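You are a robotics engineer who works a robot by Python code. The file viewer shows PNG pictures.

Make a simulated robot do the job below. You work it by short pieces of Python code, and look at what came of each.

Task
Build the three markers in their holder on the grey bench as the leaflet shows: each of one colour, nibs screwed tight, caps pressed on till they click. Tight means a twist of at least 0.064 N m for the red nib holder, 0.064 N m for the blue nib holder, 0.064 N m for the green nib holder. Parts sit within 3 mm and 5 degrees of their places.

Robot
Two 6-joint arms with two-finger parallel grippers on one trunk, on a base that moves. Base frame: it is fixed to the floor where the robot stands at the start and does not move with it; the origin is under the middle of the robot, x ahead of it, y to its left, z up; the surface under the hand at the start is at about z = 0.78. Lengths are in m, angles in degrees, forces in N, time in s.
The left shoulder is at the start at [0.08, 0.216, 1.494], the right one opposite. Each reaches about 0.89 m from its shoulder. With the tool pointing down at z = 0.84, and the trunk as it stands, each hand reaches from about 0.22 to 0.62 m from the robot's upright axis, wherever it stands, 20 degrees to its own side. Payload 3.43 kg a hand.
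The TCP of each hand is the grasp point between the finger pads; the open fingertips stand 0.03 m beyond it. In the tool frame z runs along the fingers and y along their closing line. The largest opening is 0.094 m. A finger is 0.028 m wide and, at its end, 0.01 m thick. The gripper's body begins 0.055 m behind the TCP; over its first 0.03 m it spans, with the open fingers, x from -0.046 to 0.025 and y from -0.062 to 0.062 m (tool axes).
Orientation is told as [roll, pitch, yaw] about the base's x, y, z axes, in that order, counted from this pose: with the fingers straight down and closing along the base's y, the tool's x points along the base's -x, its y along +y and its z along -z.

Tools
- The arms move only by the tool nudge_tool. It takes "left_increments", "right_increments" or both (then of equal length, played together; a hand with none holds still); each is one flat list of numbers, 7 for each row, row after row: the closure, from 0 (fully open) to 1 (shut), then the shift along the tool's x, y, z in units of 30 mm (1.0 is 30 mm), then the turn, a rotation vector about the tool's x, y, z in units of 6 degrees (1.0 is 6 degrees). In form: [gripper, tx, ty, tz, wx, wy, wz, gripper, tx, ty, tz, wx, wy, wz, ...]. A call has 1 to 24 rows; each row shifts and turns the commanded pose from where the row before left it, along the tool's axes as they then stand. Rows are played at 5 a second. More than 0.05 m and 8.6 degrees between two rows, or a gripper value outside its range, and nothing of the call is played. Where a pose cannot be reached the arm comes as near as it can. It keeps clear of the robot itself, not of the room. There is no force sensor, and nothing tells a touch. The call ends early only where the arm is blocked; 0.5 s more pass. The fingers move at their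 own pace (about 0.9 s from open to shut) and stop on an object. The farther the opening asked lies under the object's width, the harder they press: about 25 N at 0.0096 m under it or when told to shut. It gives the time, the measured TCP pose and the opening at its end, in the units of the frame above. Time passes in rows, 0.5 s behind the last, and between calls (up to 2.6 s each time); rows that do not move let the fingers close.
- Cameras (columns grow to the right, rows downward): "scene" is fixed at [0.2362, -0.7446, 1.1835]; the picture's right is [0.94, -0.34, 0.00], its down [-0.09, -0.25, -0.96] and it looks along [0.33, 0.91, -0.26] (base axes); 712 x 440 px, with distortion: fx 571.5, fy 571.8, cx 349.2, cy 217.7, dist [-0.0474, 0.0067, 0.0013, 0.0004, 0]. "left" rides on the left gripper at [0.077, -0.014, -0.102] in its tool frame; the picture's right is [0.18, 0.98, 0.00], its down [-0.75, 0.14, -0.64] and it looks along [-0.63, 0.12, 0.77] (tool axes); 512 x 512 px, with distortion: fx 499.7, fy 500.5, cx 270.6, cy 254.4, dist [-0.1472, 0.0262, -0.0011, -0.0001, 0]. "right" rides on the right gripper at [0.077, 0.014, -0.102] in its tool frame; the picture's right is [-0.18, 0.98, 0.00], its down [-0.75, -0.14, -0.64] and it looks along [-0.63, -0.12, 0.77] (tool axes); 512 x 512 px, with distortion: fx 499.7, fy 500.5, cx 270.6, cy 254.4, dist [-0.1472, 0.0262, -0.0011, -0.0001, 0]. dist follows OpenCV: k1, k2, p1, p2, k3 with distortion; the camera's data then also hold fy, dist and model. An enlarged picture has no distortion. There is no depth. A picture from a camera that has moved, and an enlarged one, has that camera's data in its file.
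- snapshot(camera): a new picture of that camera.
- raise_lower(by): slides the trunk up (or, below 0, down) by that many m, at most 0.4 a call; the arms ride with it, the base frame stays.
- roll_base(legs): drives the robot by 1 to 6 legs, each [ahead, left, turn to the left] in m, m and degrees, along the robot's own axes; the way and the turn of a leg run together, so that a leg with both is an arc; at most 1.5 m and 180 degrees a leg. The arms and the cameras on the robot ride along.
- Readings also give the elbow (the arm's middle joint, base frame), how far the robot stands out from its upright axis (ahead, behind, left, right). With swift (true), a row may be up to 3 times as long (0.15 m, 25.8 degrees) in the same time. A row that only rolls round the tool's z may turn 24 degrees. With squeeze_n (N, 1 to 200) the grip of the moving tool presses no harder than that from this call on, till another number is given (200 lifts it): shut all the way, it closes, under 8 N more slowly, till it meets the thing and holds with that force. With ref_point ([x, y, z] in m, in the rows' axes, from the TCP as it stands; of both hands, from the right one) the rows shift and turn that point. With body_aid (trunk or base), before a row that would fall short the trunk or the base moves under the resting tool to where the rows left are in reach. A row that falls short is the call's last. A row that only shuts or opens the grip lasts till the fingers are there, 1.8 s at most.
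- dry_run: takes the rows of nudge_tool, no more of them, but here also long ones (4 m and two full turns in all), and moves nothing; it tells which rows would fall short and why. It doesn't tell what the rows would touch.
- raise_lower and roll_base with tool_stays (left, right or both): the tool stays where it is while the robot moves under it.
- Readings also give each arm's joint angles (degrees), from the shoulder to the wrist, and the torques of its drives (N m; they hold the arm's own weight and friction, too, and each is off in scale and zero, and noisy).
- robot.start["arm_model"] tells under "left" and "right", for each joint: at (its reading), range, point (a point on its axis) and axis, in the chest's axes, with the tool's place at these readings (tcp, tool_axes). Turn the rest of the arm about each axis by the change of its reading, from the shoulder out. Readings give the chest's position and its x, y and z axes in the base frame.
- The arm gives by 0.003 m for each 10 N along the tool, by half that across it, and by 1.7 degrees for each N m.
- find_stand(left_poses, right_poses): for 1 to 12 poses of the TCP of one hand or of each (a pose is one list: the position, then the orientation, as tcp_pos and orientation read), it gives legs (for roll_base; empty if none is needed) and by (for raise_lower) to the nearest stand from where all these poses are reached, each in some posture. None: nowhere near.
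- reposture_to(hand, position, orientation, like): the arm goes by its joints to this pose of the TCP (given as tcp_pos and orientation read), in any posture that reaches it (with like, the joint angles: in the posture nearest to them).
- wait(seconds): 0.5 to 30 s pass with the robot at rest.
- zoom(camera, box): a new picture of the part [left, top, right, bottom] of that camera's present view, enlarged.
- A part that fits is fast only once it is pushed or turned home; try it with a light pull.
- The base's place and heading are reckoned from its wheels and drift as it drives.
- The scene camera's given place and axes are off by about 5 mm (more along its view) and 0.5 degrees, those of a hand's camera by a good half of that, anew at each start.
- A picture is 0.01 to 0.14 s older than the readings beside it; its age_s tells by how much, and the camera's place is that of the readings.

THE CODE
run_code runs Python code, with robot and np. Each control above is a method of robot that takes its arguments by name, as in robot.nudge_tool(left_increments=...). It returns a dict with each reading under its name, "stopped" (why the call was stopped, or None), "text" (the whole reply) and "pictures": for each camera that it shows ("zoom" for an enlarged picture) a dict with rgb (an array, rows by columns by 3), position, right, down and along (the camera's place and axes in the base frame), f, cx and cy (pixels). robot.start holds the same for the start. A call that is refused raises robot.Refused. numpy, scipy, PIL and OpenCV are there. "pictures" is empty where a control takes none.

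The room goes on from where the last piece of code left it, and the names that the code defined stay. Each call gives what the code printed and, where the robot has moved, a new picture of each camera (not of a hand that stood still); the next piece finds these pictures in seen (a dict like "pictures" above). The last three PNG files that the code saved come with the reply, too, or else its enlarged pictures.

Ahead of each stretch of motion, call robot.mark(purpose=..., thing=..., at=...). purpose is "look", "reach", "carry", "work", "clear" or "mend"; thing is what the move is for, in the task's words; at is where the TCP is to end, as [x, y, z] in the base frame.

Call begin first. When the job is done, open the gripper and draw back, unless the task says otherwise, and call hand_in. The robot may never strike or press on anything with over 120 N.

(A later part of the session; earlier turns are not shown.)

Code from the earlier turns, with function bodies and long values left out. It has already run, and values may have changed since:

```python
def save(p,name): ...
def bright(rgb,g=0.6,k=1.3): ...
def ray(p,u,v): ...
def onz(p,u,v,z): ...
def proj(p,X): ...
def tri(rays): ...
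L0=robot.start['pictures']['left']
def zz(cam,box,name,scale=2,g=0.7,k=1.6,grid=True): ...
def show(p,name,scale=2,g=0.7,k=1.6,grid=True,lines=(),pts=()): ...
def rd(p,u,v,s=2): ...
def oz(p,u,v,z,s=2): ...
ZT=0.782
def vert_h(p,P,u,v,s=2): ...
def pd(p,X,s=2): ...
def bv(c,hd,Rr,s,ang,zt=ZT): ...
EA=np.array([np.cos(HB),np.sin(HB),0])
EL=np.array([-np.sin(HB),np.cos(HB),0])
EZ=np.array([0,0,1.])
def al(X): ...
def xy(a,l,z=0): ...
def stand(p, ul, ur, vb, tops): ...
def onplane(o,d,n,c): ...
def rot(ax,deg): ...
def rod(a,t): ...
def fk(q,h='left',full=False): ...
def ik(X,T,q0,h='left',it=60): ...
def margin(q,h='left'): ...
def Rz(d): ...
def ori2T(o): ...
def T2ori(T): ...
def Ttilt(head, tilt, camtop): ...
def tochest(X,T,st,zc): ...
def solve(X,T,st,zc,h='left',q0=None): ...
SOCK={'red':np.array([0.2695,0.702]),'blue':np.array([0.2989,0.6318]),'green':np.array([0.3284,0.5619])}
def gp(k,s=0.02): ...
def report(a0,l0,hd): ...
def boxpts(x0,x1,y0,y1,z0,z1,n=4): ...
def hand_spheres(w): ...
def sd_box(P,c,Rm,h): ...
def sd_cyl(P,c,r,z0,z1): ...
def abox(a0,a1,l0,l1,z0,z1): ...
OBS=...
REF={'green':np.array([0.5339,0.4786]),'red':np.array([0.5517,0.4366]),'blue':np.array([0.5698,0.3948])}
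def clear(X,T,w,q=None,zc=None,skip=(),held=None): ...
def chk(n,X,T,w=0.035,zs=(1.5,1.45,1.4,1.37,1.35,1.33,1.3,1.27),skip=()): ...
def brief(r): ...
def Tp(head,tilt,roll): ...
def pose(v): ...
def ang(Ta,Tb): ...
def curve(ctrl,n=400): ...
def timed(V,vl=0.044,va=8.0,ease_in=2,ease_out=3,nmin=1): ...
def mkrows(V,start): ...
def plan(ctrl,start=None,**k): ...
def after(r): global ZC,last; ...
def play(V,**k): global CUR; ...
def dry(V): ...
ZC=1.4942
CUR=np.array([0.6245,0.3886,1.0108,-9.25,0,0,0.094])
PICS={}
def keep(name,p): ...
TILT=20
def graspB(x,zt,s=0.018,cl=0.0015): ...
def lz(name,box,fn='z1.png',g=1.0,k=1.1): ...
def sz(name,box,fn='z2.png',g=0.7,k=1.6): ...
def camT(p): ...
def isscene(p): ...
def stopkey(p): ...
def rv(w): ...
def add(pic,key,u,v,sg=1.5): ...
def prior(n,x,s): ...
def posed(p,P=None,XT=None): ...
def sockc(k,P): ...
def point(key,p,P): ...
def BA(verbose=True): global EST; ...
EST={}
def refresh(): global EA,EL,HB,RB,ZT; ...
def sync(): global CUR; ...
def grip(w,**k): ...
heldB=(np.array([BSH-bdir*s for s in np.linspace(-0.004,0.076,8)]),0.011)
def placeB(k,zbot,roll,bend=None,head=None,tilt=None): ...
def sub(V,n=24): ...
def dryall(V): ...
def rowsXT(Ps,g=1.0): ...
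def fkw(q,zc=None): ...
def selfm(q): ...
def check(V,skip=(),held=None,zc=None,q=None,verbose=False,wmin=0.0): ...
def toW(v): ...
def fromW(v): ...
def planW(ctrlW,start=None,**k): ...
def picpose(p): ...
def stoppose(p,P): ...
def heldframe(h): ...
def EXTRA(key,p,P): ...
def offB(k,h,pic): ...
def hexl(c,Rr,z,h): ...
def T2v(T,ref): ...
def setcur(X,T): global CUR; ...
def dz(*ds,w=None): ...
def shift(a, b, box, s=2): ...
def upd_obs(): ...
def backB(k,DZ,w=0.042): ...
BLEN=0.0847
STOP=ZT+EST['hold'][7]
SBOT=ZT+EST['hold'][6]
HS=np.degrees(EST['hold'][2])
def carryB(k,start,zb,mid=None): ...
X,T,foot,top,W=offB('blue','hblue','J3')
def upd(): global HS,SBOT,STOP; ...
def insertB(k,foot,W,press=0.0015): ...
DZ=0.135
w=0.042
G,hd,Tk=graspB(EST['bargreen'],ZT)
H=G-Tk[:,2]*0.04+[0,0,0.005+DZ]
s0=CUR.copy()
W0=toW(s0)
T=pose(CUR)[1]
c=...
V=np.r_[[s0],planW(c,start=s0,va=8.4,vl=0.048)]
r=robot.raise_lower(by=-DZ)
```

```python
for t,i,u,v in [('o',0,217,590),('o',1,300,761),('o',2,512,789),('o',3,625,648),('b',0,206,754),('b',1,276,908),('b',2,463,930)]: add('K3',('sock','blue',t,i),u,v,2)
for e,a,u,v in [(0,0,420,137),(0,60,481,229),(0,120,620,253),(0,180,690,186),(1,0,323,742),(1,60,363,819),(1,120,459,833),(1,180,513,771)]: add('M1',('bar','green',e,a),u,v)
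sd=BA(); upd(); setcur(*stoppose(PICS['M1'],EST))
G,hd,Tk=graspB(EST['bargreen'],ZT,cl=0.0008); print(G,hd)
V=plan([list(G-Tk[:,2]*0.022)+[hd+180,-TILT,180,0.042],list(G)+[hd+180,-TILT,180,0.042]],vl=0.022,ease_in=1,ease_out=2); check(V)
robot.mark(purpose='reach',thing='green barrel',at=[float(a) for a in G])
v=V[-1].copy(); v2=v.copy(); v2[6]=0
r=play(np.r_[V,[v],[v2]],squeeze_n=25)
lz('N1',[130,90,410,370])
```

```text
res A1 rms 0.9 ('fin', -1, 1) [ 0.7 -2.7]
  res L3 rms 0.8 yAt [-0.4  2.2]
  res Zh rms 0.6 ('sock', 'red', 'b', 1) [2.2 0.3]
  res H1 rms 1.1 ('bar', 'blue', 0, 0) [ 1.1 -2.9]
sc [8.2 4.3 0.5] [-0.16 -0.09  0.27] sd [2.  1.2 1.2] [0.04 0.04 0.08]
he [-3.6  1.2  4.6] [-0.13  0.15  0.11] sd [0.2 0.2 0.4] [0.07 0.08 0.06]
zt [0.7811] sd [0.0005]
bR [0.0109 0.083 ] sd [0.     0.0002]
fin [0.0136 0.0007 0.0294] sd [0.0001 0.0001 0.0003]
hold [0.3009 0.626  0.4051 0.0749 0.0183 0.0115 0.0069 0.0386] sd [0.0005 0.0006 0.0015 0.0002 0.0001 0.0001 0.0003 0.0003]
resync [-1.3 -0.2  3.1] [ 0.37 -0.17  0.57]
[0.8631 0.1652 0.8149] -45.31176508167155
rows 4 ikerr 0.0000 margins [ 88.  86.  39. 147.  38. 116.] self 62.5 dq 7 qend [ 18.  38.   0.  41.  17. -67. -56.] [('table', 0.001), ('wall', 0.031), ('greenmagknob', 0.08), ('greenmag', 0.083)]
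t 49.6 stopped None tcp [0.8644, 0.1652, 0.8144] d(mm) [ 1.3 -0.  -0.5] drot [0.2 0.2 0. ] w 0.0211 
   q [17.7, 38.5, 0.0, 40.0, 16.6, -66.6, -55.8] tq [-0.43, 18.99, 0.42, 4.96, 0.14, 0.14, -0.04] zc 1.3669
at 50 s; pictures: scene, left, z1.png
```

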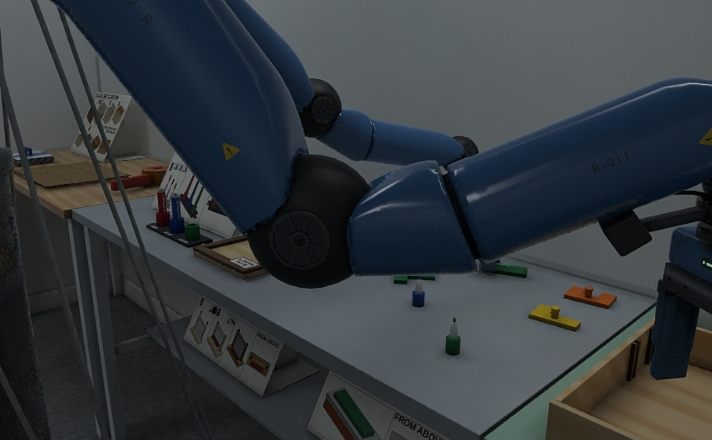

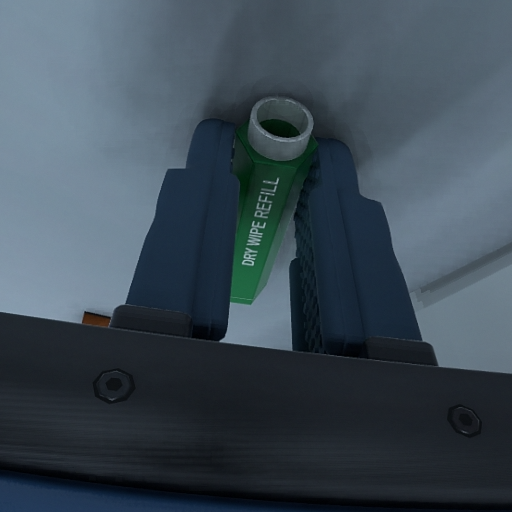

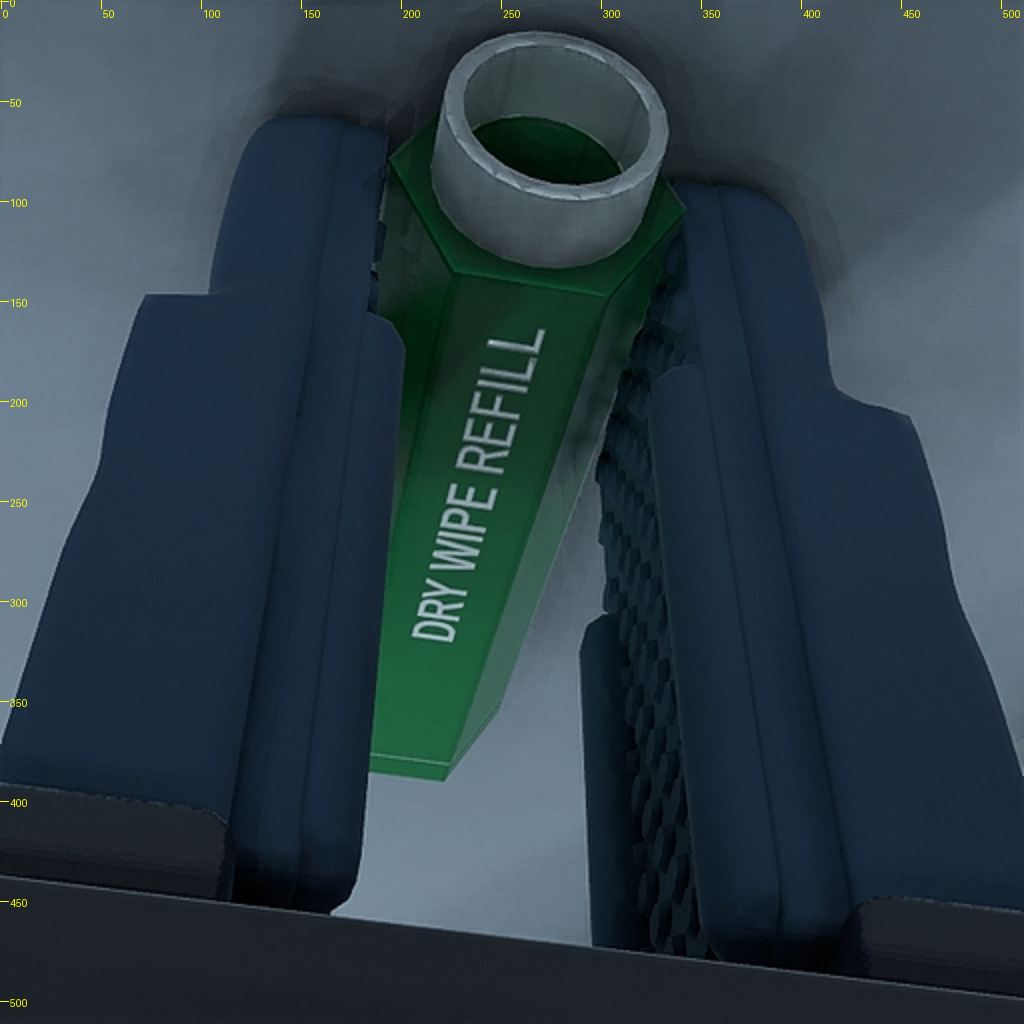

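```python
UP=0.137; s0=CUR.copy(); s0[2]+=UP
c,B=heldframe(EST['hred']); E=placeB('green',STOP+0.012,180,bend=c-B[:,0]*BLEN); EW=toW(E)
V=planW([list(xy(0.70,-0.09,1.16))+[128,0,180,0],list(xy(0.57,0.05,1.11))+[118,34,180,0],list(EW[:3]+[0,0,0.05]-EL*0.025+EA*0.008)+[E[3],62,180,0],EW],start=s0,va=8.4,vl=0.048)
check(V,held=heldB,skip=['table'],wmin=0.021,zc=ZC+UP,verbose=True)
```

```text
[  0.847   0.167   0.951 134.128 -18.32  180.      0.   ] [ 18.  35.   0.  47.  15. -71. -55.] wall 0.045
[  0.816   0.17    0.95  133.004 -14.929 180.      0.   ] [ 17.  29.   0.  57.  12. -77. -54.] wall 0.07
[  0.77    0.179   0.948 131.311  -9.76  180.      0.   ] [ 17.  22.   0.  68.   8. -85. -54.] wall 0.108
[  0.725   0.191   0.946 129.613  -4.498 180.      0.   ] [ 17.  16.   0.  77.   4. -91. -55.] greenmagknob 0.099
[  0.681   0.207   0.944 127.918   0.849 180.      0.   ] [ 18.  11.   0.  85.  -1. -96. -58.] greenmagknob 0.081
[  0.638   0.227   0.943 126.234   6.265 180.      0.   ] [  19.    6.    0.   90.   -6. -100.  -61.] greenmagknob 0.075
[  0.598   0.25    0.941 124.571  11.724 180.      0.   ] [  21.    1.    0.   95.  -11. -101.  -66.] greenmagknob 0.089
[  0.56    0.278   0.939 122.944  17.192 180.      0.   ] [  23.   -3.    0.   98.  -16. -102.  -71.] capG 0.082
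[  0.524   0.308   0.937 121.347  22.796 180.      0.   ] [  27.   -6.    0.  101.  -22. -100.  -76.] capG 0.071
[  0.489   0.34    0.935 119.771  28.721 180.      0.   ] [ 31. -10.   0. 102. -28. -97. -81.] frame 0.057
[  0.456   0.373   0.934 118.226  35.057 180.      0.   ] [ 35. -13.   0. 102. -35. -92. -85.] frame 0.053
[  0.426   0.409   0.933 116.735  41.941 180.      0.   ] [ 41. -14.   0. 100. -42. -86. -89.] frame 0.05
[  0.399   0.447   0.931 115.338  49.579 180.      0.   ] [ 47. -15.   0.  97. -50. -77. -90.] frame 0.047
[  0.374   0.485   0.926 114.137  57.709 180.      0.   ] [ 54. -14.   0.  91. -60. -68. -88.] frame 0.045
[  0.356   0.512   0.92  113.487  63.841 180.      0.   ] [ 59. -13.   0.  85. -69. -62. -83.] sockgreen 0.026
[  0.345   0.528   0.912 113.244  67.945 180.      0.   ] [ 62. -11.   0.  79. -77. -58. -77.] sockgreen 0.014
[  0.339   0.535   0.907 113.208  70.    180.      0.   ] [ 64. -10.   0.  75. -81. -57. -74.] sockgreen 0.01
rows 17 ikerr 0.0000 margins [43. 51. 45. 83. 13. 82.] self -1.5 dq 11 qend [ 64. -10.   0.  75. -81. -57. -74.] [('sockgreen', 0.01), ('plate', 0.041), ('wall', 0.045), ('frame', 0.045)]
at 50 s; pictures: none, as the robot has not moved
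```

```python
V=planW([list(xy(0.70,-0.09,1.16))+[128,0,180,0],list(xy(0.60,0.07,1.10))+[118,34,180,0],list(EW[:3]+[0,0,0.045]-EL*0.01+EA*0.015)+[E[3],62,180,0],EW],start=s0,va=8.4,vl=0.048)
check(V,held=heldB,skip=['table'],wmin=0.021,zc=ZC+UP)
robot.mark(purpose='carry',thing='green barrel',at=[float(a) for a in placeB('green',SBOT,180)[:3]])
r=robot.raise_lower(by=UP); CUR[2]+=UP; after(r)
t=robot.dry_run(left_increments=mkrows(sub(V),CUR))['text']; print(t)
if 'every row' in t:
    r=play(V)
    lz('O1',[130,90,410,370],'z3.png',g=0.7,k=1.4); lz('O3',[205,255,305,355],g=0.6,k=1.5); sz('O4',[170,205,215,245])
```

```text
rows 17 ikerr 0.0000 margins [43. 54. 45. 83. 15. 81.] self 1.8 dq 11 qend [ 64. -10.   0.  75. -81. -57. -74.] [('sockgreen', 0.01), ('frame', 0.039), ('plate', 0.041), ('wall', 0.045)]
t 51.9 stopped None tcp [0.8637, 0.165, 0.9503] d(mm) [ 0.6 -0.2 -1.6] drot [ 0.2  0.3 -0. ] w 0.0211 
   q [17.6, 38.5, 0.0, 40.1, 16.5, -66.7, -55.7] tq [-0.61, 19.5, -0.12, 6.34, 0.18, 0.01, -0.06] zc 1.5034
every row is in reach
t 55.6 stopped None tcp [0.3396, 0.5354, 0.9076] d(mm) [ 0.1 -0.   0.8] drot [0.1 0.3 0.2] w 0.0211 
   q [63.6, -9.7, 0.0, 75.8, -80.9, -57.4, -74.0] tq [-0.74, 5.29, 0.1, 5.79, -1.0, -0.43, -0.16] zc 1.5034
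at 56 s; pictures: scene, right, left, z3.png, z1.png, z2.png
```

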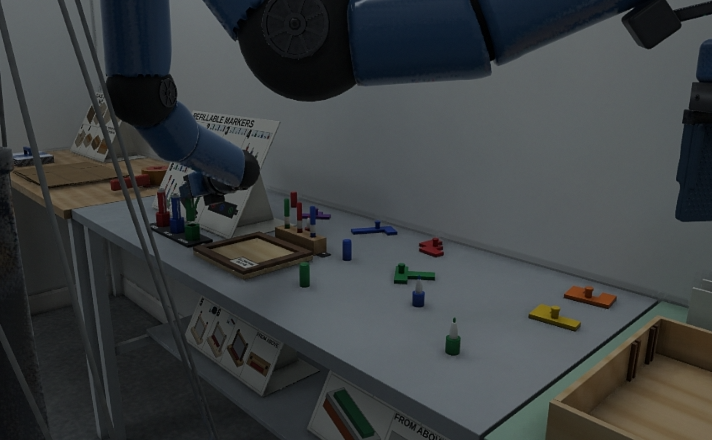

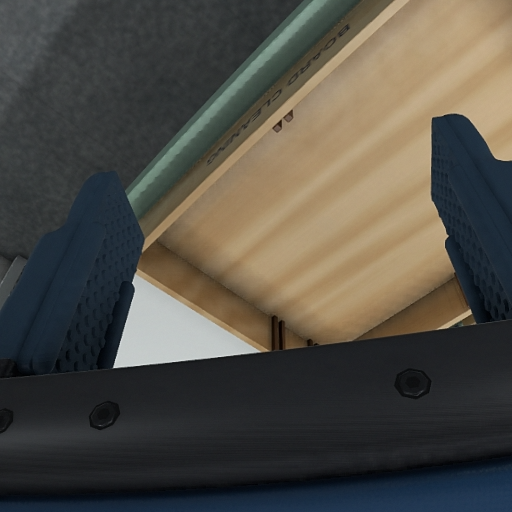

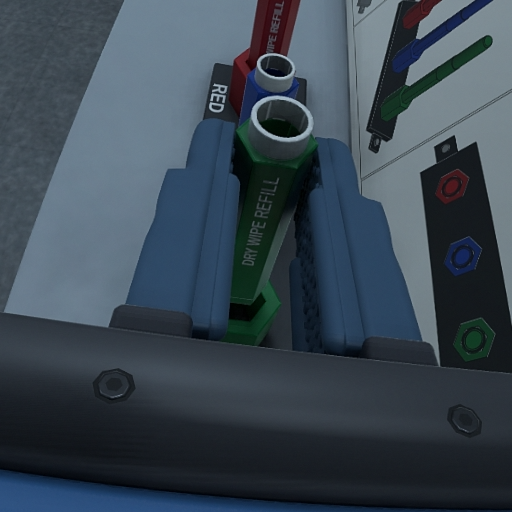

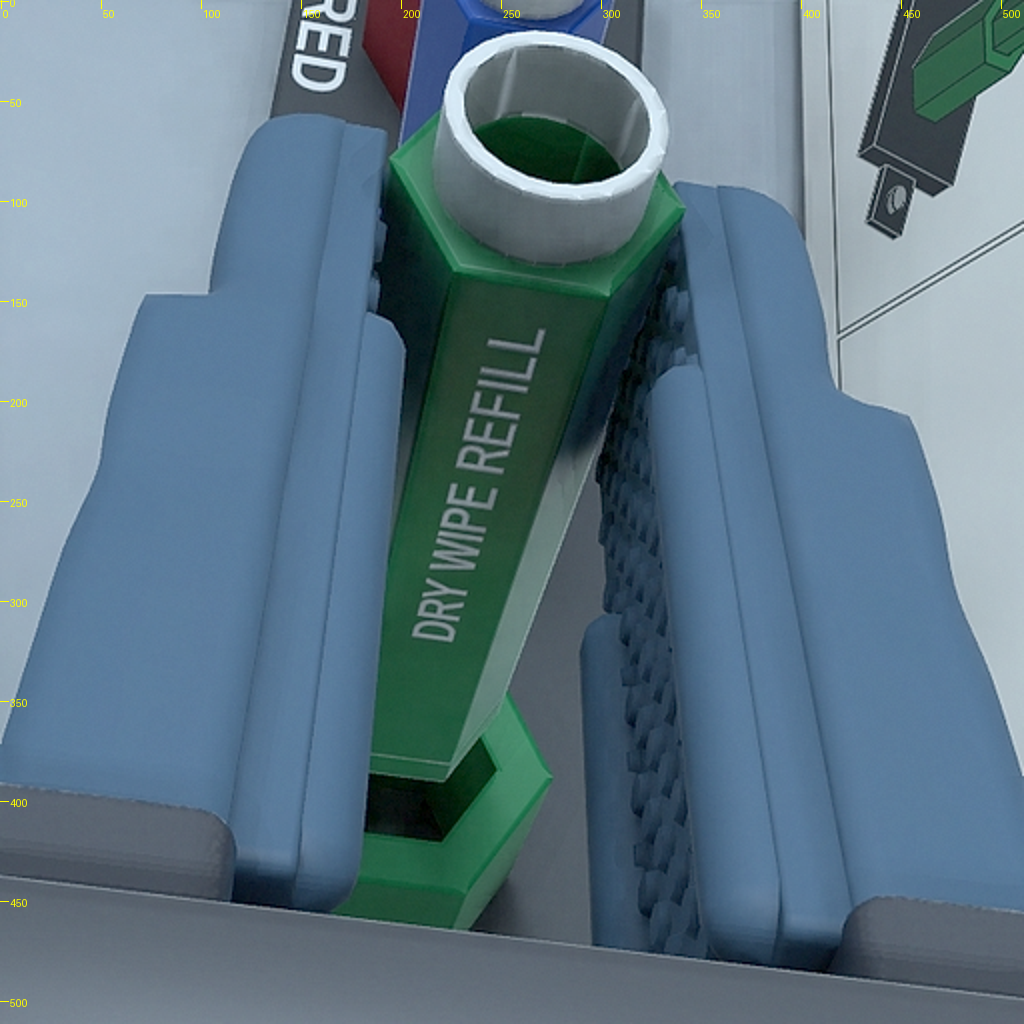

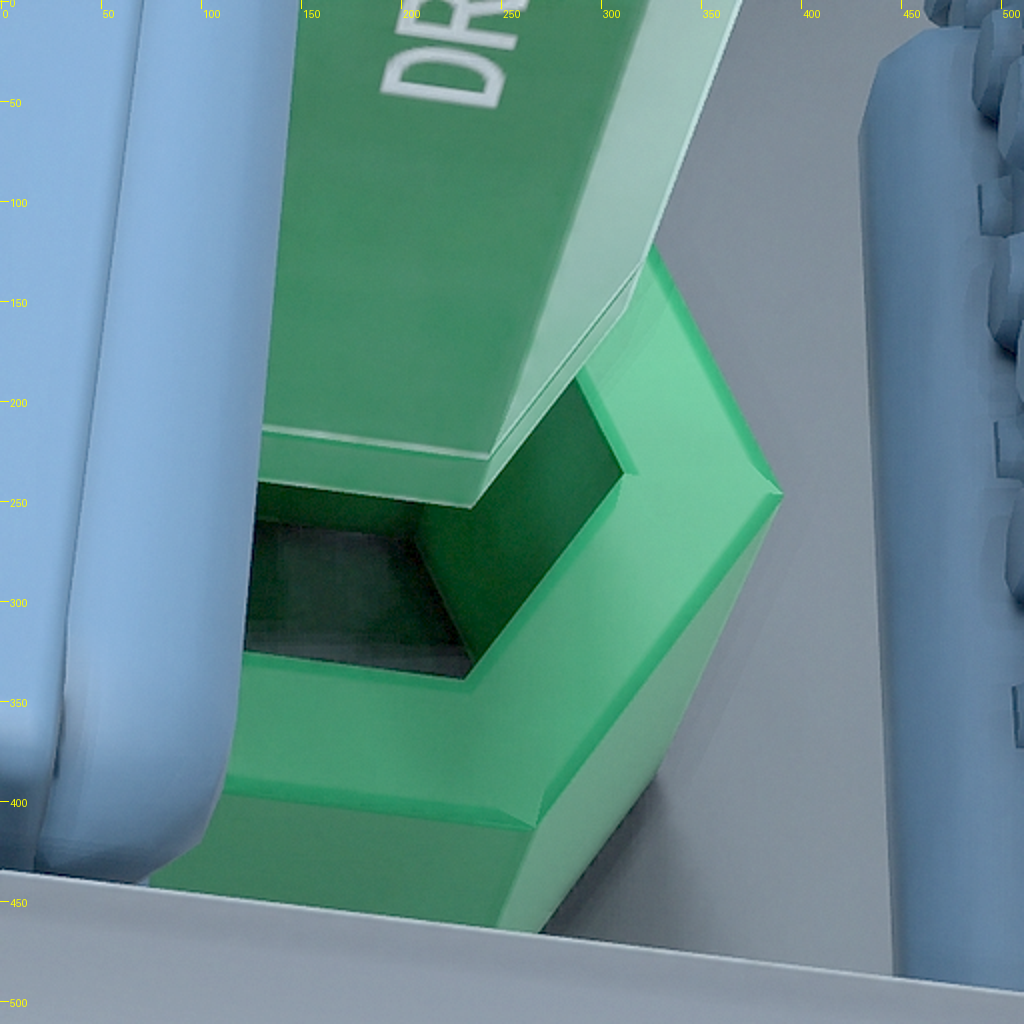

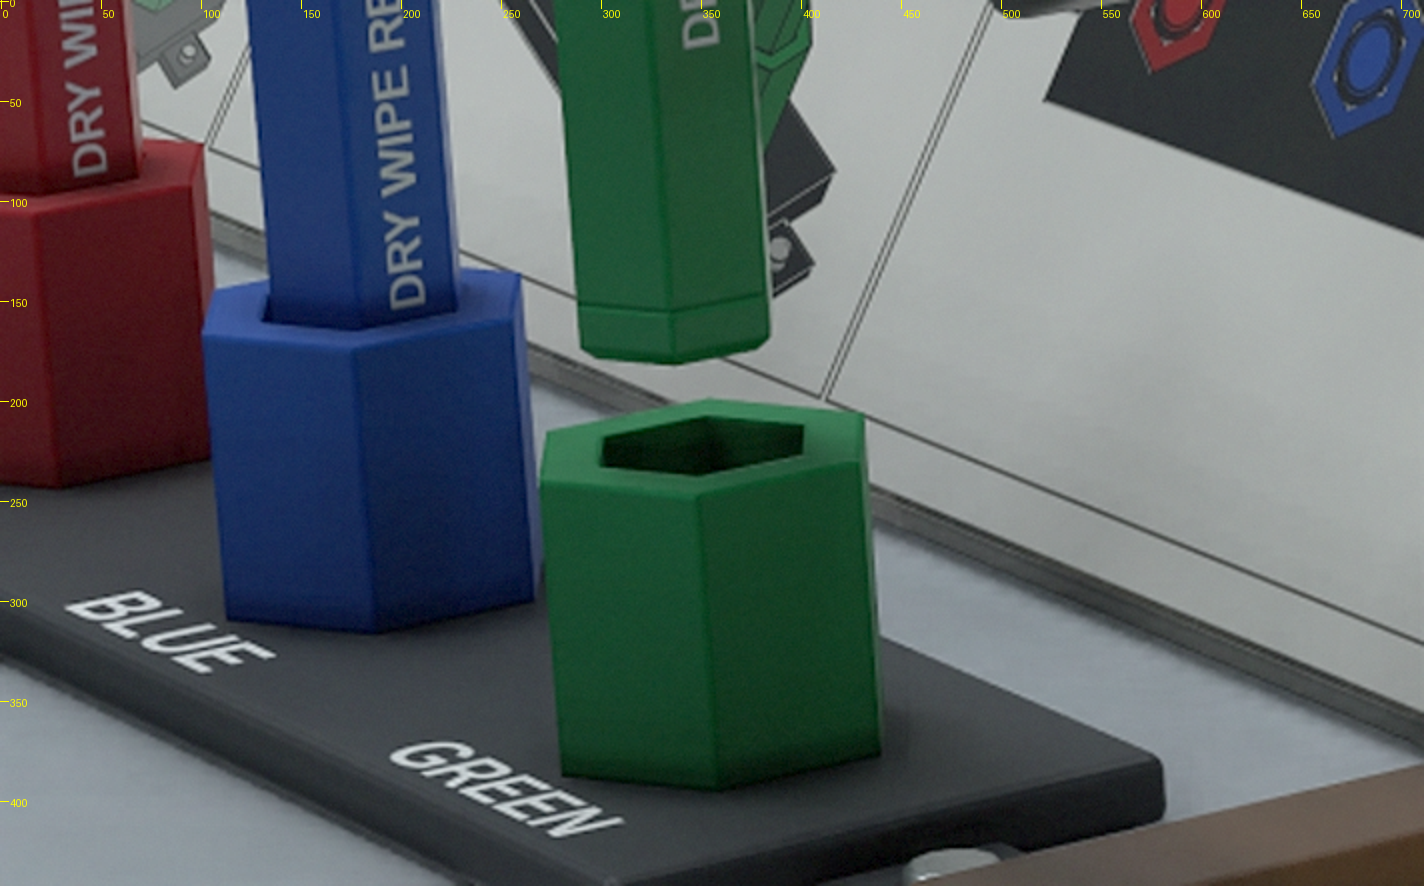

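```python
prior('hgreen',np.r_[EST['hred'][:3],0,0,0],[.0015,.0003,.0015,.01,.005,.003])
for e,a,u,v in [(0,0,389,160),(0,60,455,271),(0,120,609,295),(0,180,686,209)]: add('O1',('held','hgreen',e,a),u,v)
for e,a,u,v in [(1,120,471,508),(1,180,625,311)]: add('O3',('held','hgreen',e,a),u,v,3)
for e,a,u,v in [(1,0,580,347),(1,60,673,354),(1,120,768,336)]: add('O4',('held','hgreen',e,a),u,v,3)
for t,i,u,v in [('o',3,784,493),('i',3,623,472),('i',2,464,679),('o',2,536,828),('b',3,656,779)]: add('O3',('sock','green',t,i),u,v,3)
for i,(u,v) in enumerate([(540,479),(699,494),(860,459),(864,414),(709,398),(546,432)]): add('O4',('sock','green','o',i),u,v,3)
sd=BA(); print('held',EST['hgreen'])
X,T,foot,top,W=offB('green','hgreen','O3'); upd(); setcur(X,T)
V=insertB('green',foot,W); check(V,wmin=0.021)
if np.linalg.norm((foot-top)[:2])<0.004:
    robot.mark(purpose='carry',thing='green barrel',at=[float(a) for a in V[-1][:3]])
    r=play(V)
    lz('P1',[130,90,410,370],g=0.7,k=1.4); sz('P2',[135,170,235,245])
    print('in grip',shift('O1','P1',[440,40,680,300]))
```

```text
res A1 rms 0.9 ('fin', -1, 1) [ 0.7 -2.7]
  res L3 rms 0.8 yAt [-0.4  2.2]
  res Zh rms 0.7 ('sock', 'red', 'b', 1) [2.2 0.5]
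  res H1 rms 1.1 ('bar', 'blue', 0, 0) [ 1.1 -2.8]
sc [8.5 4.5 0.3] [-0.16 -0.09  0.27] sd [2.  1.2 1.1] [0.04 0.04 0.08]
he [-3.7  1.2  4.5] [-0.12  0.18  0.11] sd [0.2 0.2 0.4] [0.07 0.08 0.05]
zt [0.7811] sd [0.0005]
bR [0.0109 0.083 ] sd [0.     0.0002]
fin [0.0136 0.0007 0.0294] sd [0.0001 0.0001 0.0003]
hold [0.3011 0.626  0.4057 0.0748 0.0183 0.0115 0.0069 0.0387] sd [0.0004 0.0006 0.0014 0.0002 0.     0.0001 0.0002 0.0003]
held [-0.0004 -0.0001  0.0022  0.0018 -0.0034 -0.001 ]
foot-hole mm [-1.63  0.29 11.21] axis lean deg [0.23 0.03] corner heading 23.59 socket 23.25
resync [-0.5  0.1  0.5] [0.35 0.26 0.26]
rows 9 ikerr 0.0000 margins [ 43.  57.  59.  76.  58. 100.] self 4.5 dq 3 qend [ 64.  -5.   0.  61. -88. -56. -62.] [('sockgreen', 0.02), ('leaflet', 0.034), ('frame', 0.035), ('plate', 0.051)]
t 57.9 stopped None tcp [0.3396, 0.5333, 0.8649] d(mm) [-0.6 -1.8  2.1] drot [ 0.1 -0.2  0. ] w 0.0211 
   q [63.4, -5.1, 0.0, 61.8, -87.3, -56.1, -62.4] tq [-1.31, 4.36, 0.03, 3.07, 0.03, -0.1, -0.11] zc 1.5036
in grip [0.03 0.   0.96]
at 58 s; pictures: scene, left, z1.png, z2.png
```

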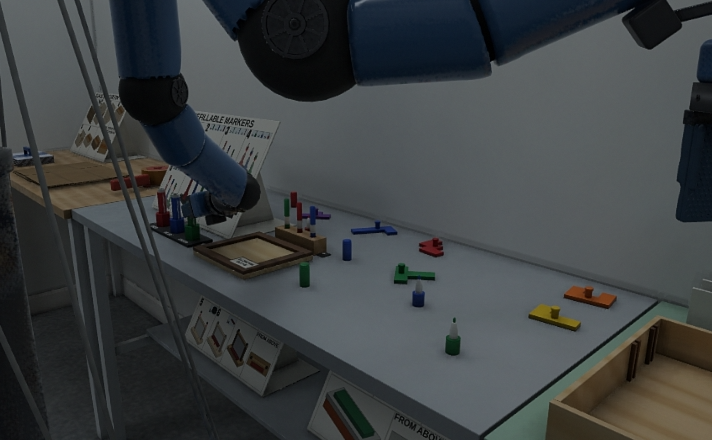

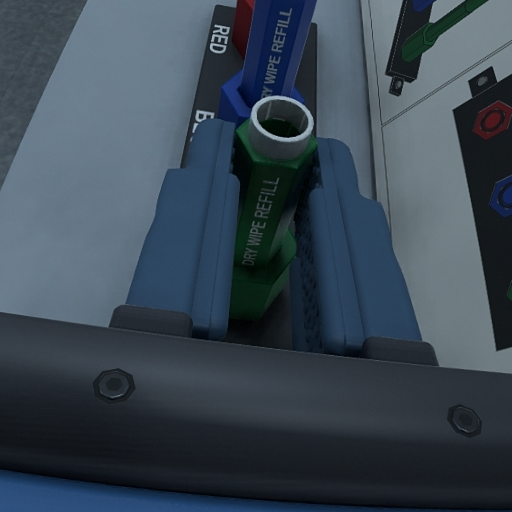

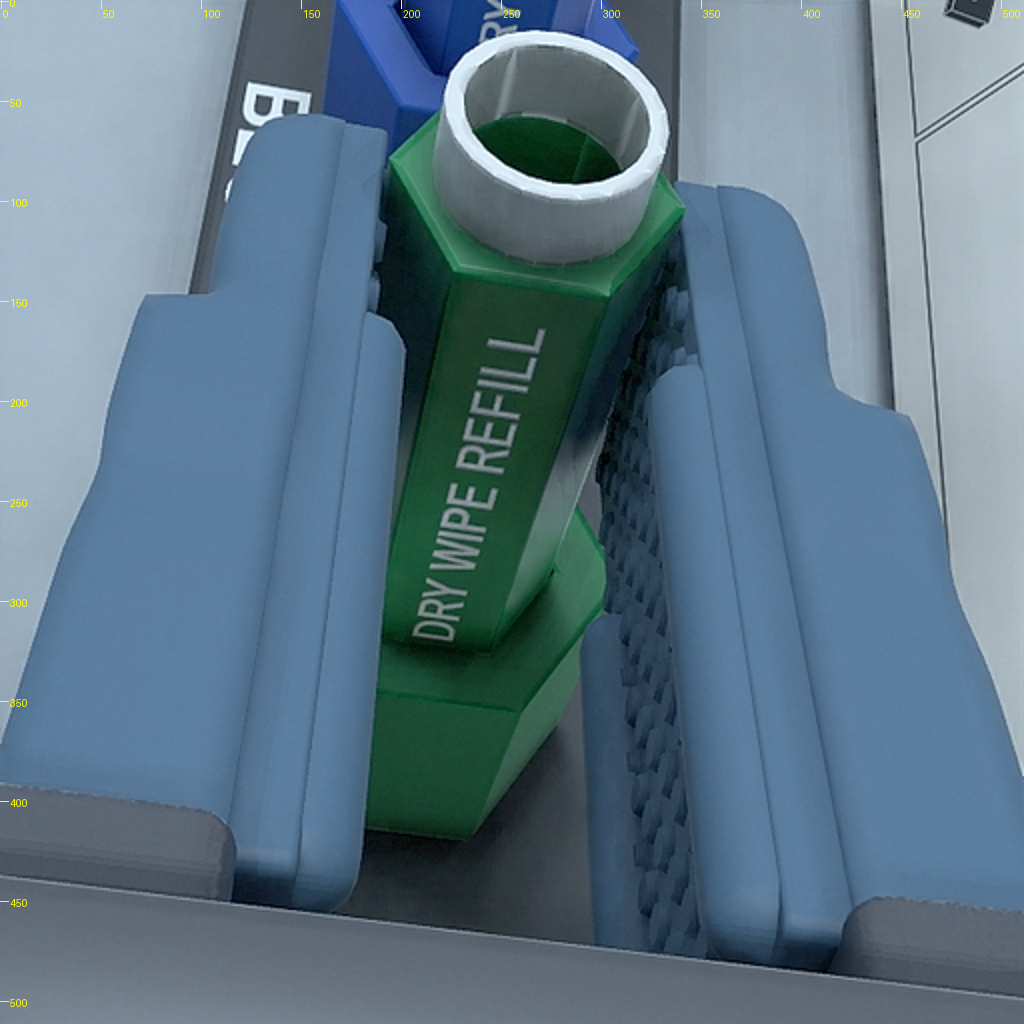

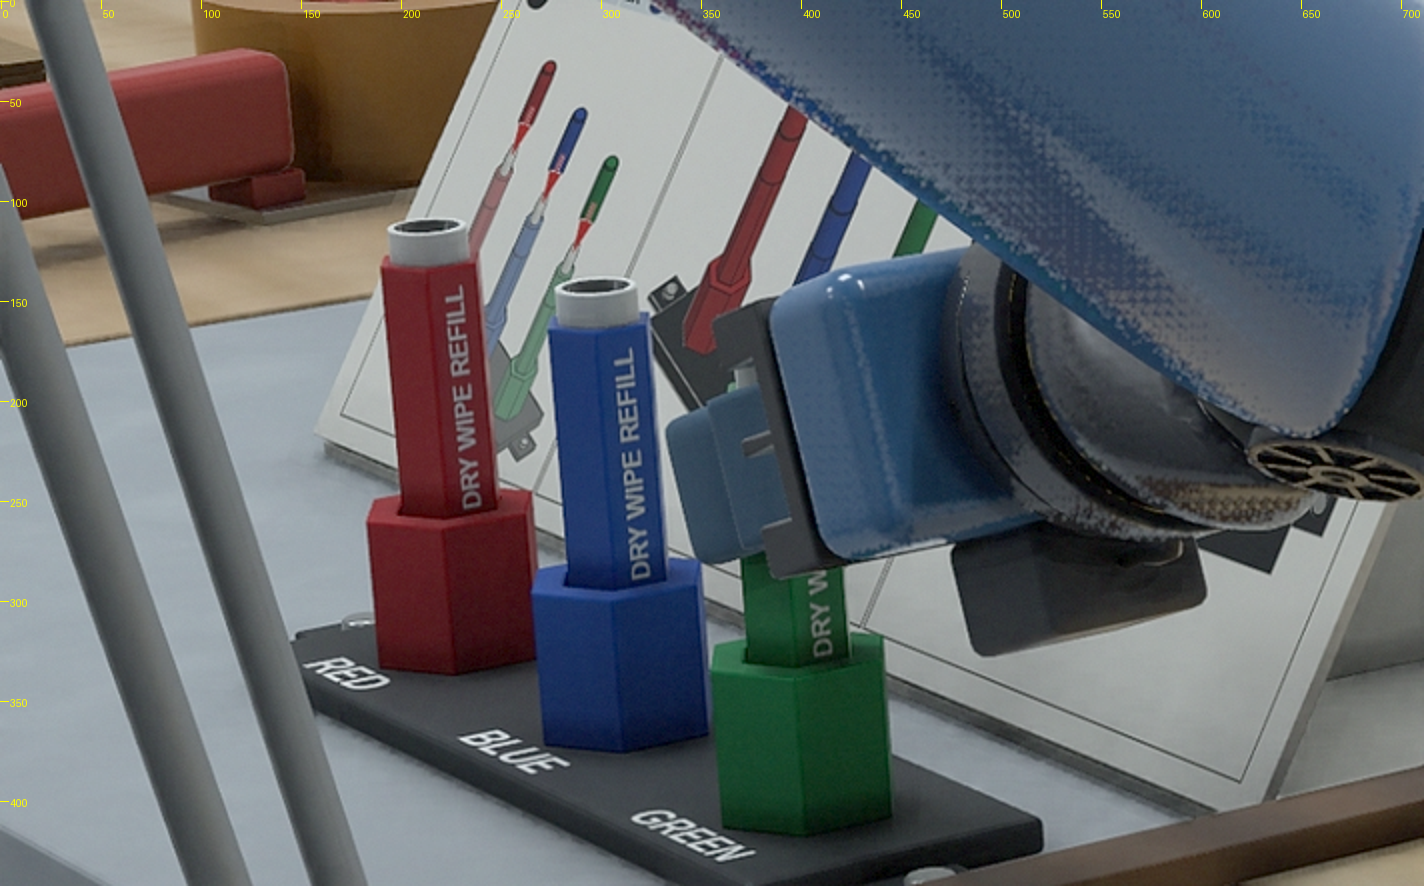

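```python
OBS['mgreen']=('c',SOCK['green'],0.011,0.77,SBOT+0.092)
L0p=dict(L0); L0p['meas']=PICS['Zl']['meas']; L0p=posed(L0p); Zfp=posed(PICS['Zf'])
Lc=onz(L0p,404,38,ZT+.006); lr=al(Lc)[1]; Lt=al(onplane(*rd(Zfp,1053,106),EL,lr)); print(al(Lc),Lt,al(oz(Zfp,272,633,ZT)),al(EST['lf1']))
for k in REF: print(k,al(EST['ref'+k[0].upper()]),al(EST['hole'+k[0].upper()]))
for k in SOCK: print(k,al(SOCK[k]))
a0=al(Lc); up=xy(Lt[0]-a0[0],0,Lt[2]-a0[2]); Ll=np.linalg.norm(up); up/=Ll
OBS['leaflet']=('b',xy((a0[0]+Lt[0])/2,lr+0.212,(a0[2]+Lt[2])/2),np.c_[up,EL,np.cross(up,EL)],np.array([Ll/2,0.214,0.004]))
OBS['leafback']=abox(0.665,0.71,lr,0.75,0.78,0.92)
RTOP=np.mean([EST['ref'+c][2] for c in 'RGB']); print(RTOP,RTOP-ZT)
w=0.036; s0=CUR.copy(); s0[6]=w; W0=toW(s0); T=pose(CUR)[1]
H=list(np.r_[REF['red'],RTOP+0.018+0.03])+[HS+90,0,90,0.028]
c=[list(W0[:3]-T[:,2]*0.04+[0,0,0.015])+list(CUR[3:6])+[w],list(xy(0.60,0.15,1.11))+[113,32,140,0.03],toW(H)+[0,0,0.02,0,0,0,0],toW(H)]
V=np.r_[[s0],planW(c,start=s0,va=8.4,vl=0.046)]; check(V,verbose=True); dryall(V)
```

```text
[0.5833 0.326  0.7871] [0.7327 0.326  1.0445] [0.5791 0.7395 0.7811] [0.583  0.7387 0.7908]
green [0.6803 0.2381 0.8824] [0.6804 0.2384 0.8144]
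red [0.6806 0.1923 0.8822] [0.6807 0.1923 0.8145]
blue [0.6812 0.1467 0.8821] [0.6812 0.1465 0.8143]
red [0.5186 0.5361]
blue [0.5193 0.4613]
green [0.52   0.3865]
0.8822127121085561 0.10106914565280989
[  0.34    0.535   0.863 113.136  70.197 180.017   0.036] [ 64.  -5.   0.  61. -88. -56. -62.] mgreen 0.007
[  0.346   0.525   0.872 113.134  69.682 179.479   0.036] [ 61.  -7.   0.  65. -84. -58. -65.] mgreen 0.006
[  0.36    0.511   0.885 113.122  66.199 175.83    0.035] [ 58.  -9.   0.  73. -76. -61. -68.] mgreen 0.014
[  0.376   0.502   0.895 113.102  60.609 169.973   0.034] [ 56. -10.   0.  80. -66. -63. -71.] mgreen 0.028
[  0.391   0.497   0.902 113.082  55.018 164.116   0.034] [ 55. -10.   0.  85. -58. -65. -72.] mgreen 0.041
[  0.405   0.492   0.909 113.062  49.435 158.25    0.033] [ 54. -10.   0.  89. -51. -68. -72.] leaflet 0.038
[  0.42    0.487   0.914 113.049  43.985 152.262   0.032] [ 54.  -9.   0.  91. -44. -71. -71.] leaflet 0.035
[  0.434   0.481   0.919 113.044  38.715 146.121   0.031] [ 54.  -8.   0.  93. -38. -75. -68.] leaflet 0.036
[  0.449   0.476   0.924 113.046  33.624 139.837   0.031] [ 54.  -6.   0.  95. -32. -78. -65.] leaflet 0.039
[  0.463   0.47    0.928 113.057  28.711 133.419   0.03 ] [ 54.  -5.   0.  95. -27. -82. -61.] leaflet 0.044
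[  0.478   0.465   0.931 113.074  23.974 126.877   0.03 ] [ 54.  -3.   0.  96. -23. -85. -55.] refgreen 0.045
[  0.492   0.46    0.934 113.099  19.411 120.22    0.029] [ 55.  -1.   0.  95. -18. -88. -50.] refgreen 0.035
[  0.506   0.456   0.936 113.13   15.014 113.46    0.029] [ 55.   1.   0.  94. -14. -90. -44.] refgreen 0.028
[  0.519   0.452   0.938 113.164  10.668 106.669   0.029] [ 55.   3.   0.  93. -10. -92. -37.] refred 0.024
[  0.533   0.447   0.94  113.197   6.322  99.879   0.028] [ 55.   5.   0.  91.  -6. -94. -30.] refred 0.023
[  0.544   0.443   0.94  113.222   3.063  94.786   0.028] [ 56.   6.   0.  90.  -3. -95. -25.] refred 0.025
[  0.551   0.441   0.937 113.239   0.89   91.391   0.028] [ 56.   7.   0.  88.  -1. -95. -22.] refred 0.024
[  0.554   0.44    0.93  113.245   0.     90.      0.028] [ 56.   8.   0.  86.  -0. -94. -20.] refred 0.018
rows 18 ikerr 0.0000 margins [ 43.  56.  51.  76.  20. 100.] self 3.1 dq 10 qend [ 56.   8.   0.  86.  -0. -94. -20.] [('mgreen', 0.006), ('refred', 0.018), ('sockgreen', 0.02), ('refblue', 0.022)]
   DRY: every row is in reach
at 58 s; pictures: scene
```

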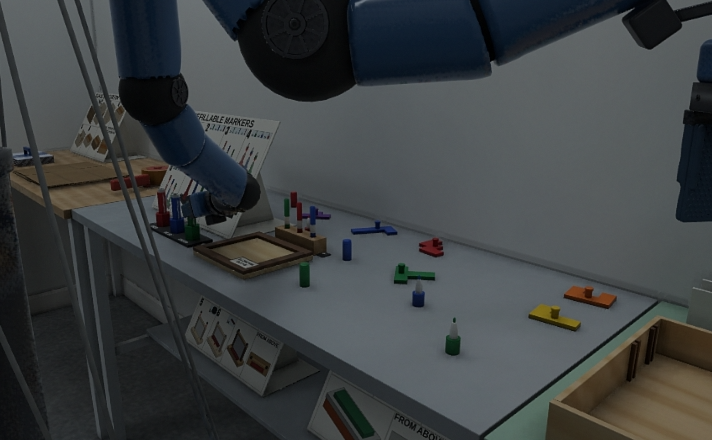

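```python
V[0][6]=0.04; V[1][6]=0.04; V[2][6]=0.04
for v in V[3:]: v[6]=0.028
robot.mark(purpose='clear',thing='green barrel',at=[float(a) for a in V[0][:3]])
r=play(V[:1])
lz('P3',[140,80,400,340],'z1.png',g=0.7,k=1.4)
robot.mark(purpose='reach',thing='red refill',at=[float(a) for a in np.r_[REF['red'],RTOP+0.018]])
r=play(V[1:])
keep('Q1',robot.snapshot(camera='left')['pictures']['left']); lz('Q2',[130,0,420,290],'z2.png',g=0.8,k=1.2); sz('Q3',[262,165,342,250],'z3.png')
```

```text
t 58.8 stopped None tcp [0.3408, 0.5344, 0.8626] d(mm) [ 0.6 -0.7 -0.2] drot [-0.  -0.2 -0.1] w 0.04 
   q [63.4, -4.9, 0.0, 61.1, -87.5, -56.1, -61.8] tq [-0.4, 5.19, 0.66, 5.36, -0.84, -0.53, -0.19] zc 1.5033
t 62.7 stopped None tcp [0.5531, 0.4406, 0.9316] d(mm) [-0.5  0.5  1.4] drot [-0.1 -0.2 -0. ] w 0.0276 
   q [55.5, 7.6, 0.0, 86.7, 0.2, -94.2, -20.0] tq [-0.61, 10.8, 0.22, 5.98, -0.03, -0.05, -0.17] zc 1.5033
at 63 s; pictures: scene, left, z1.png, z2.png, z3.png
```

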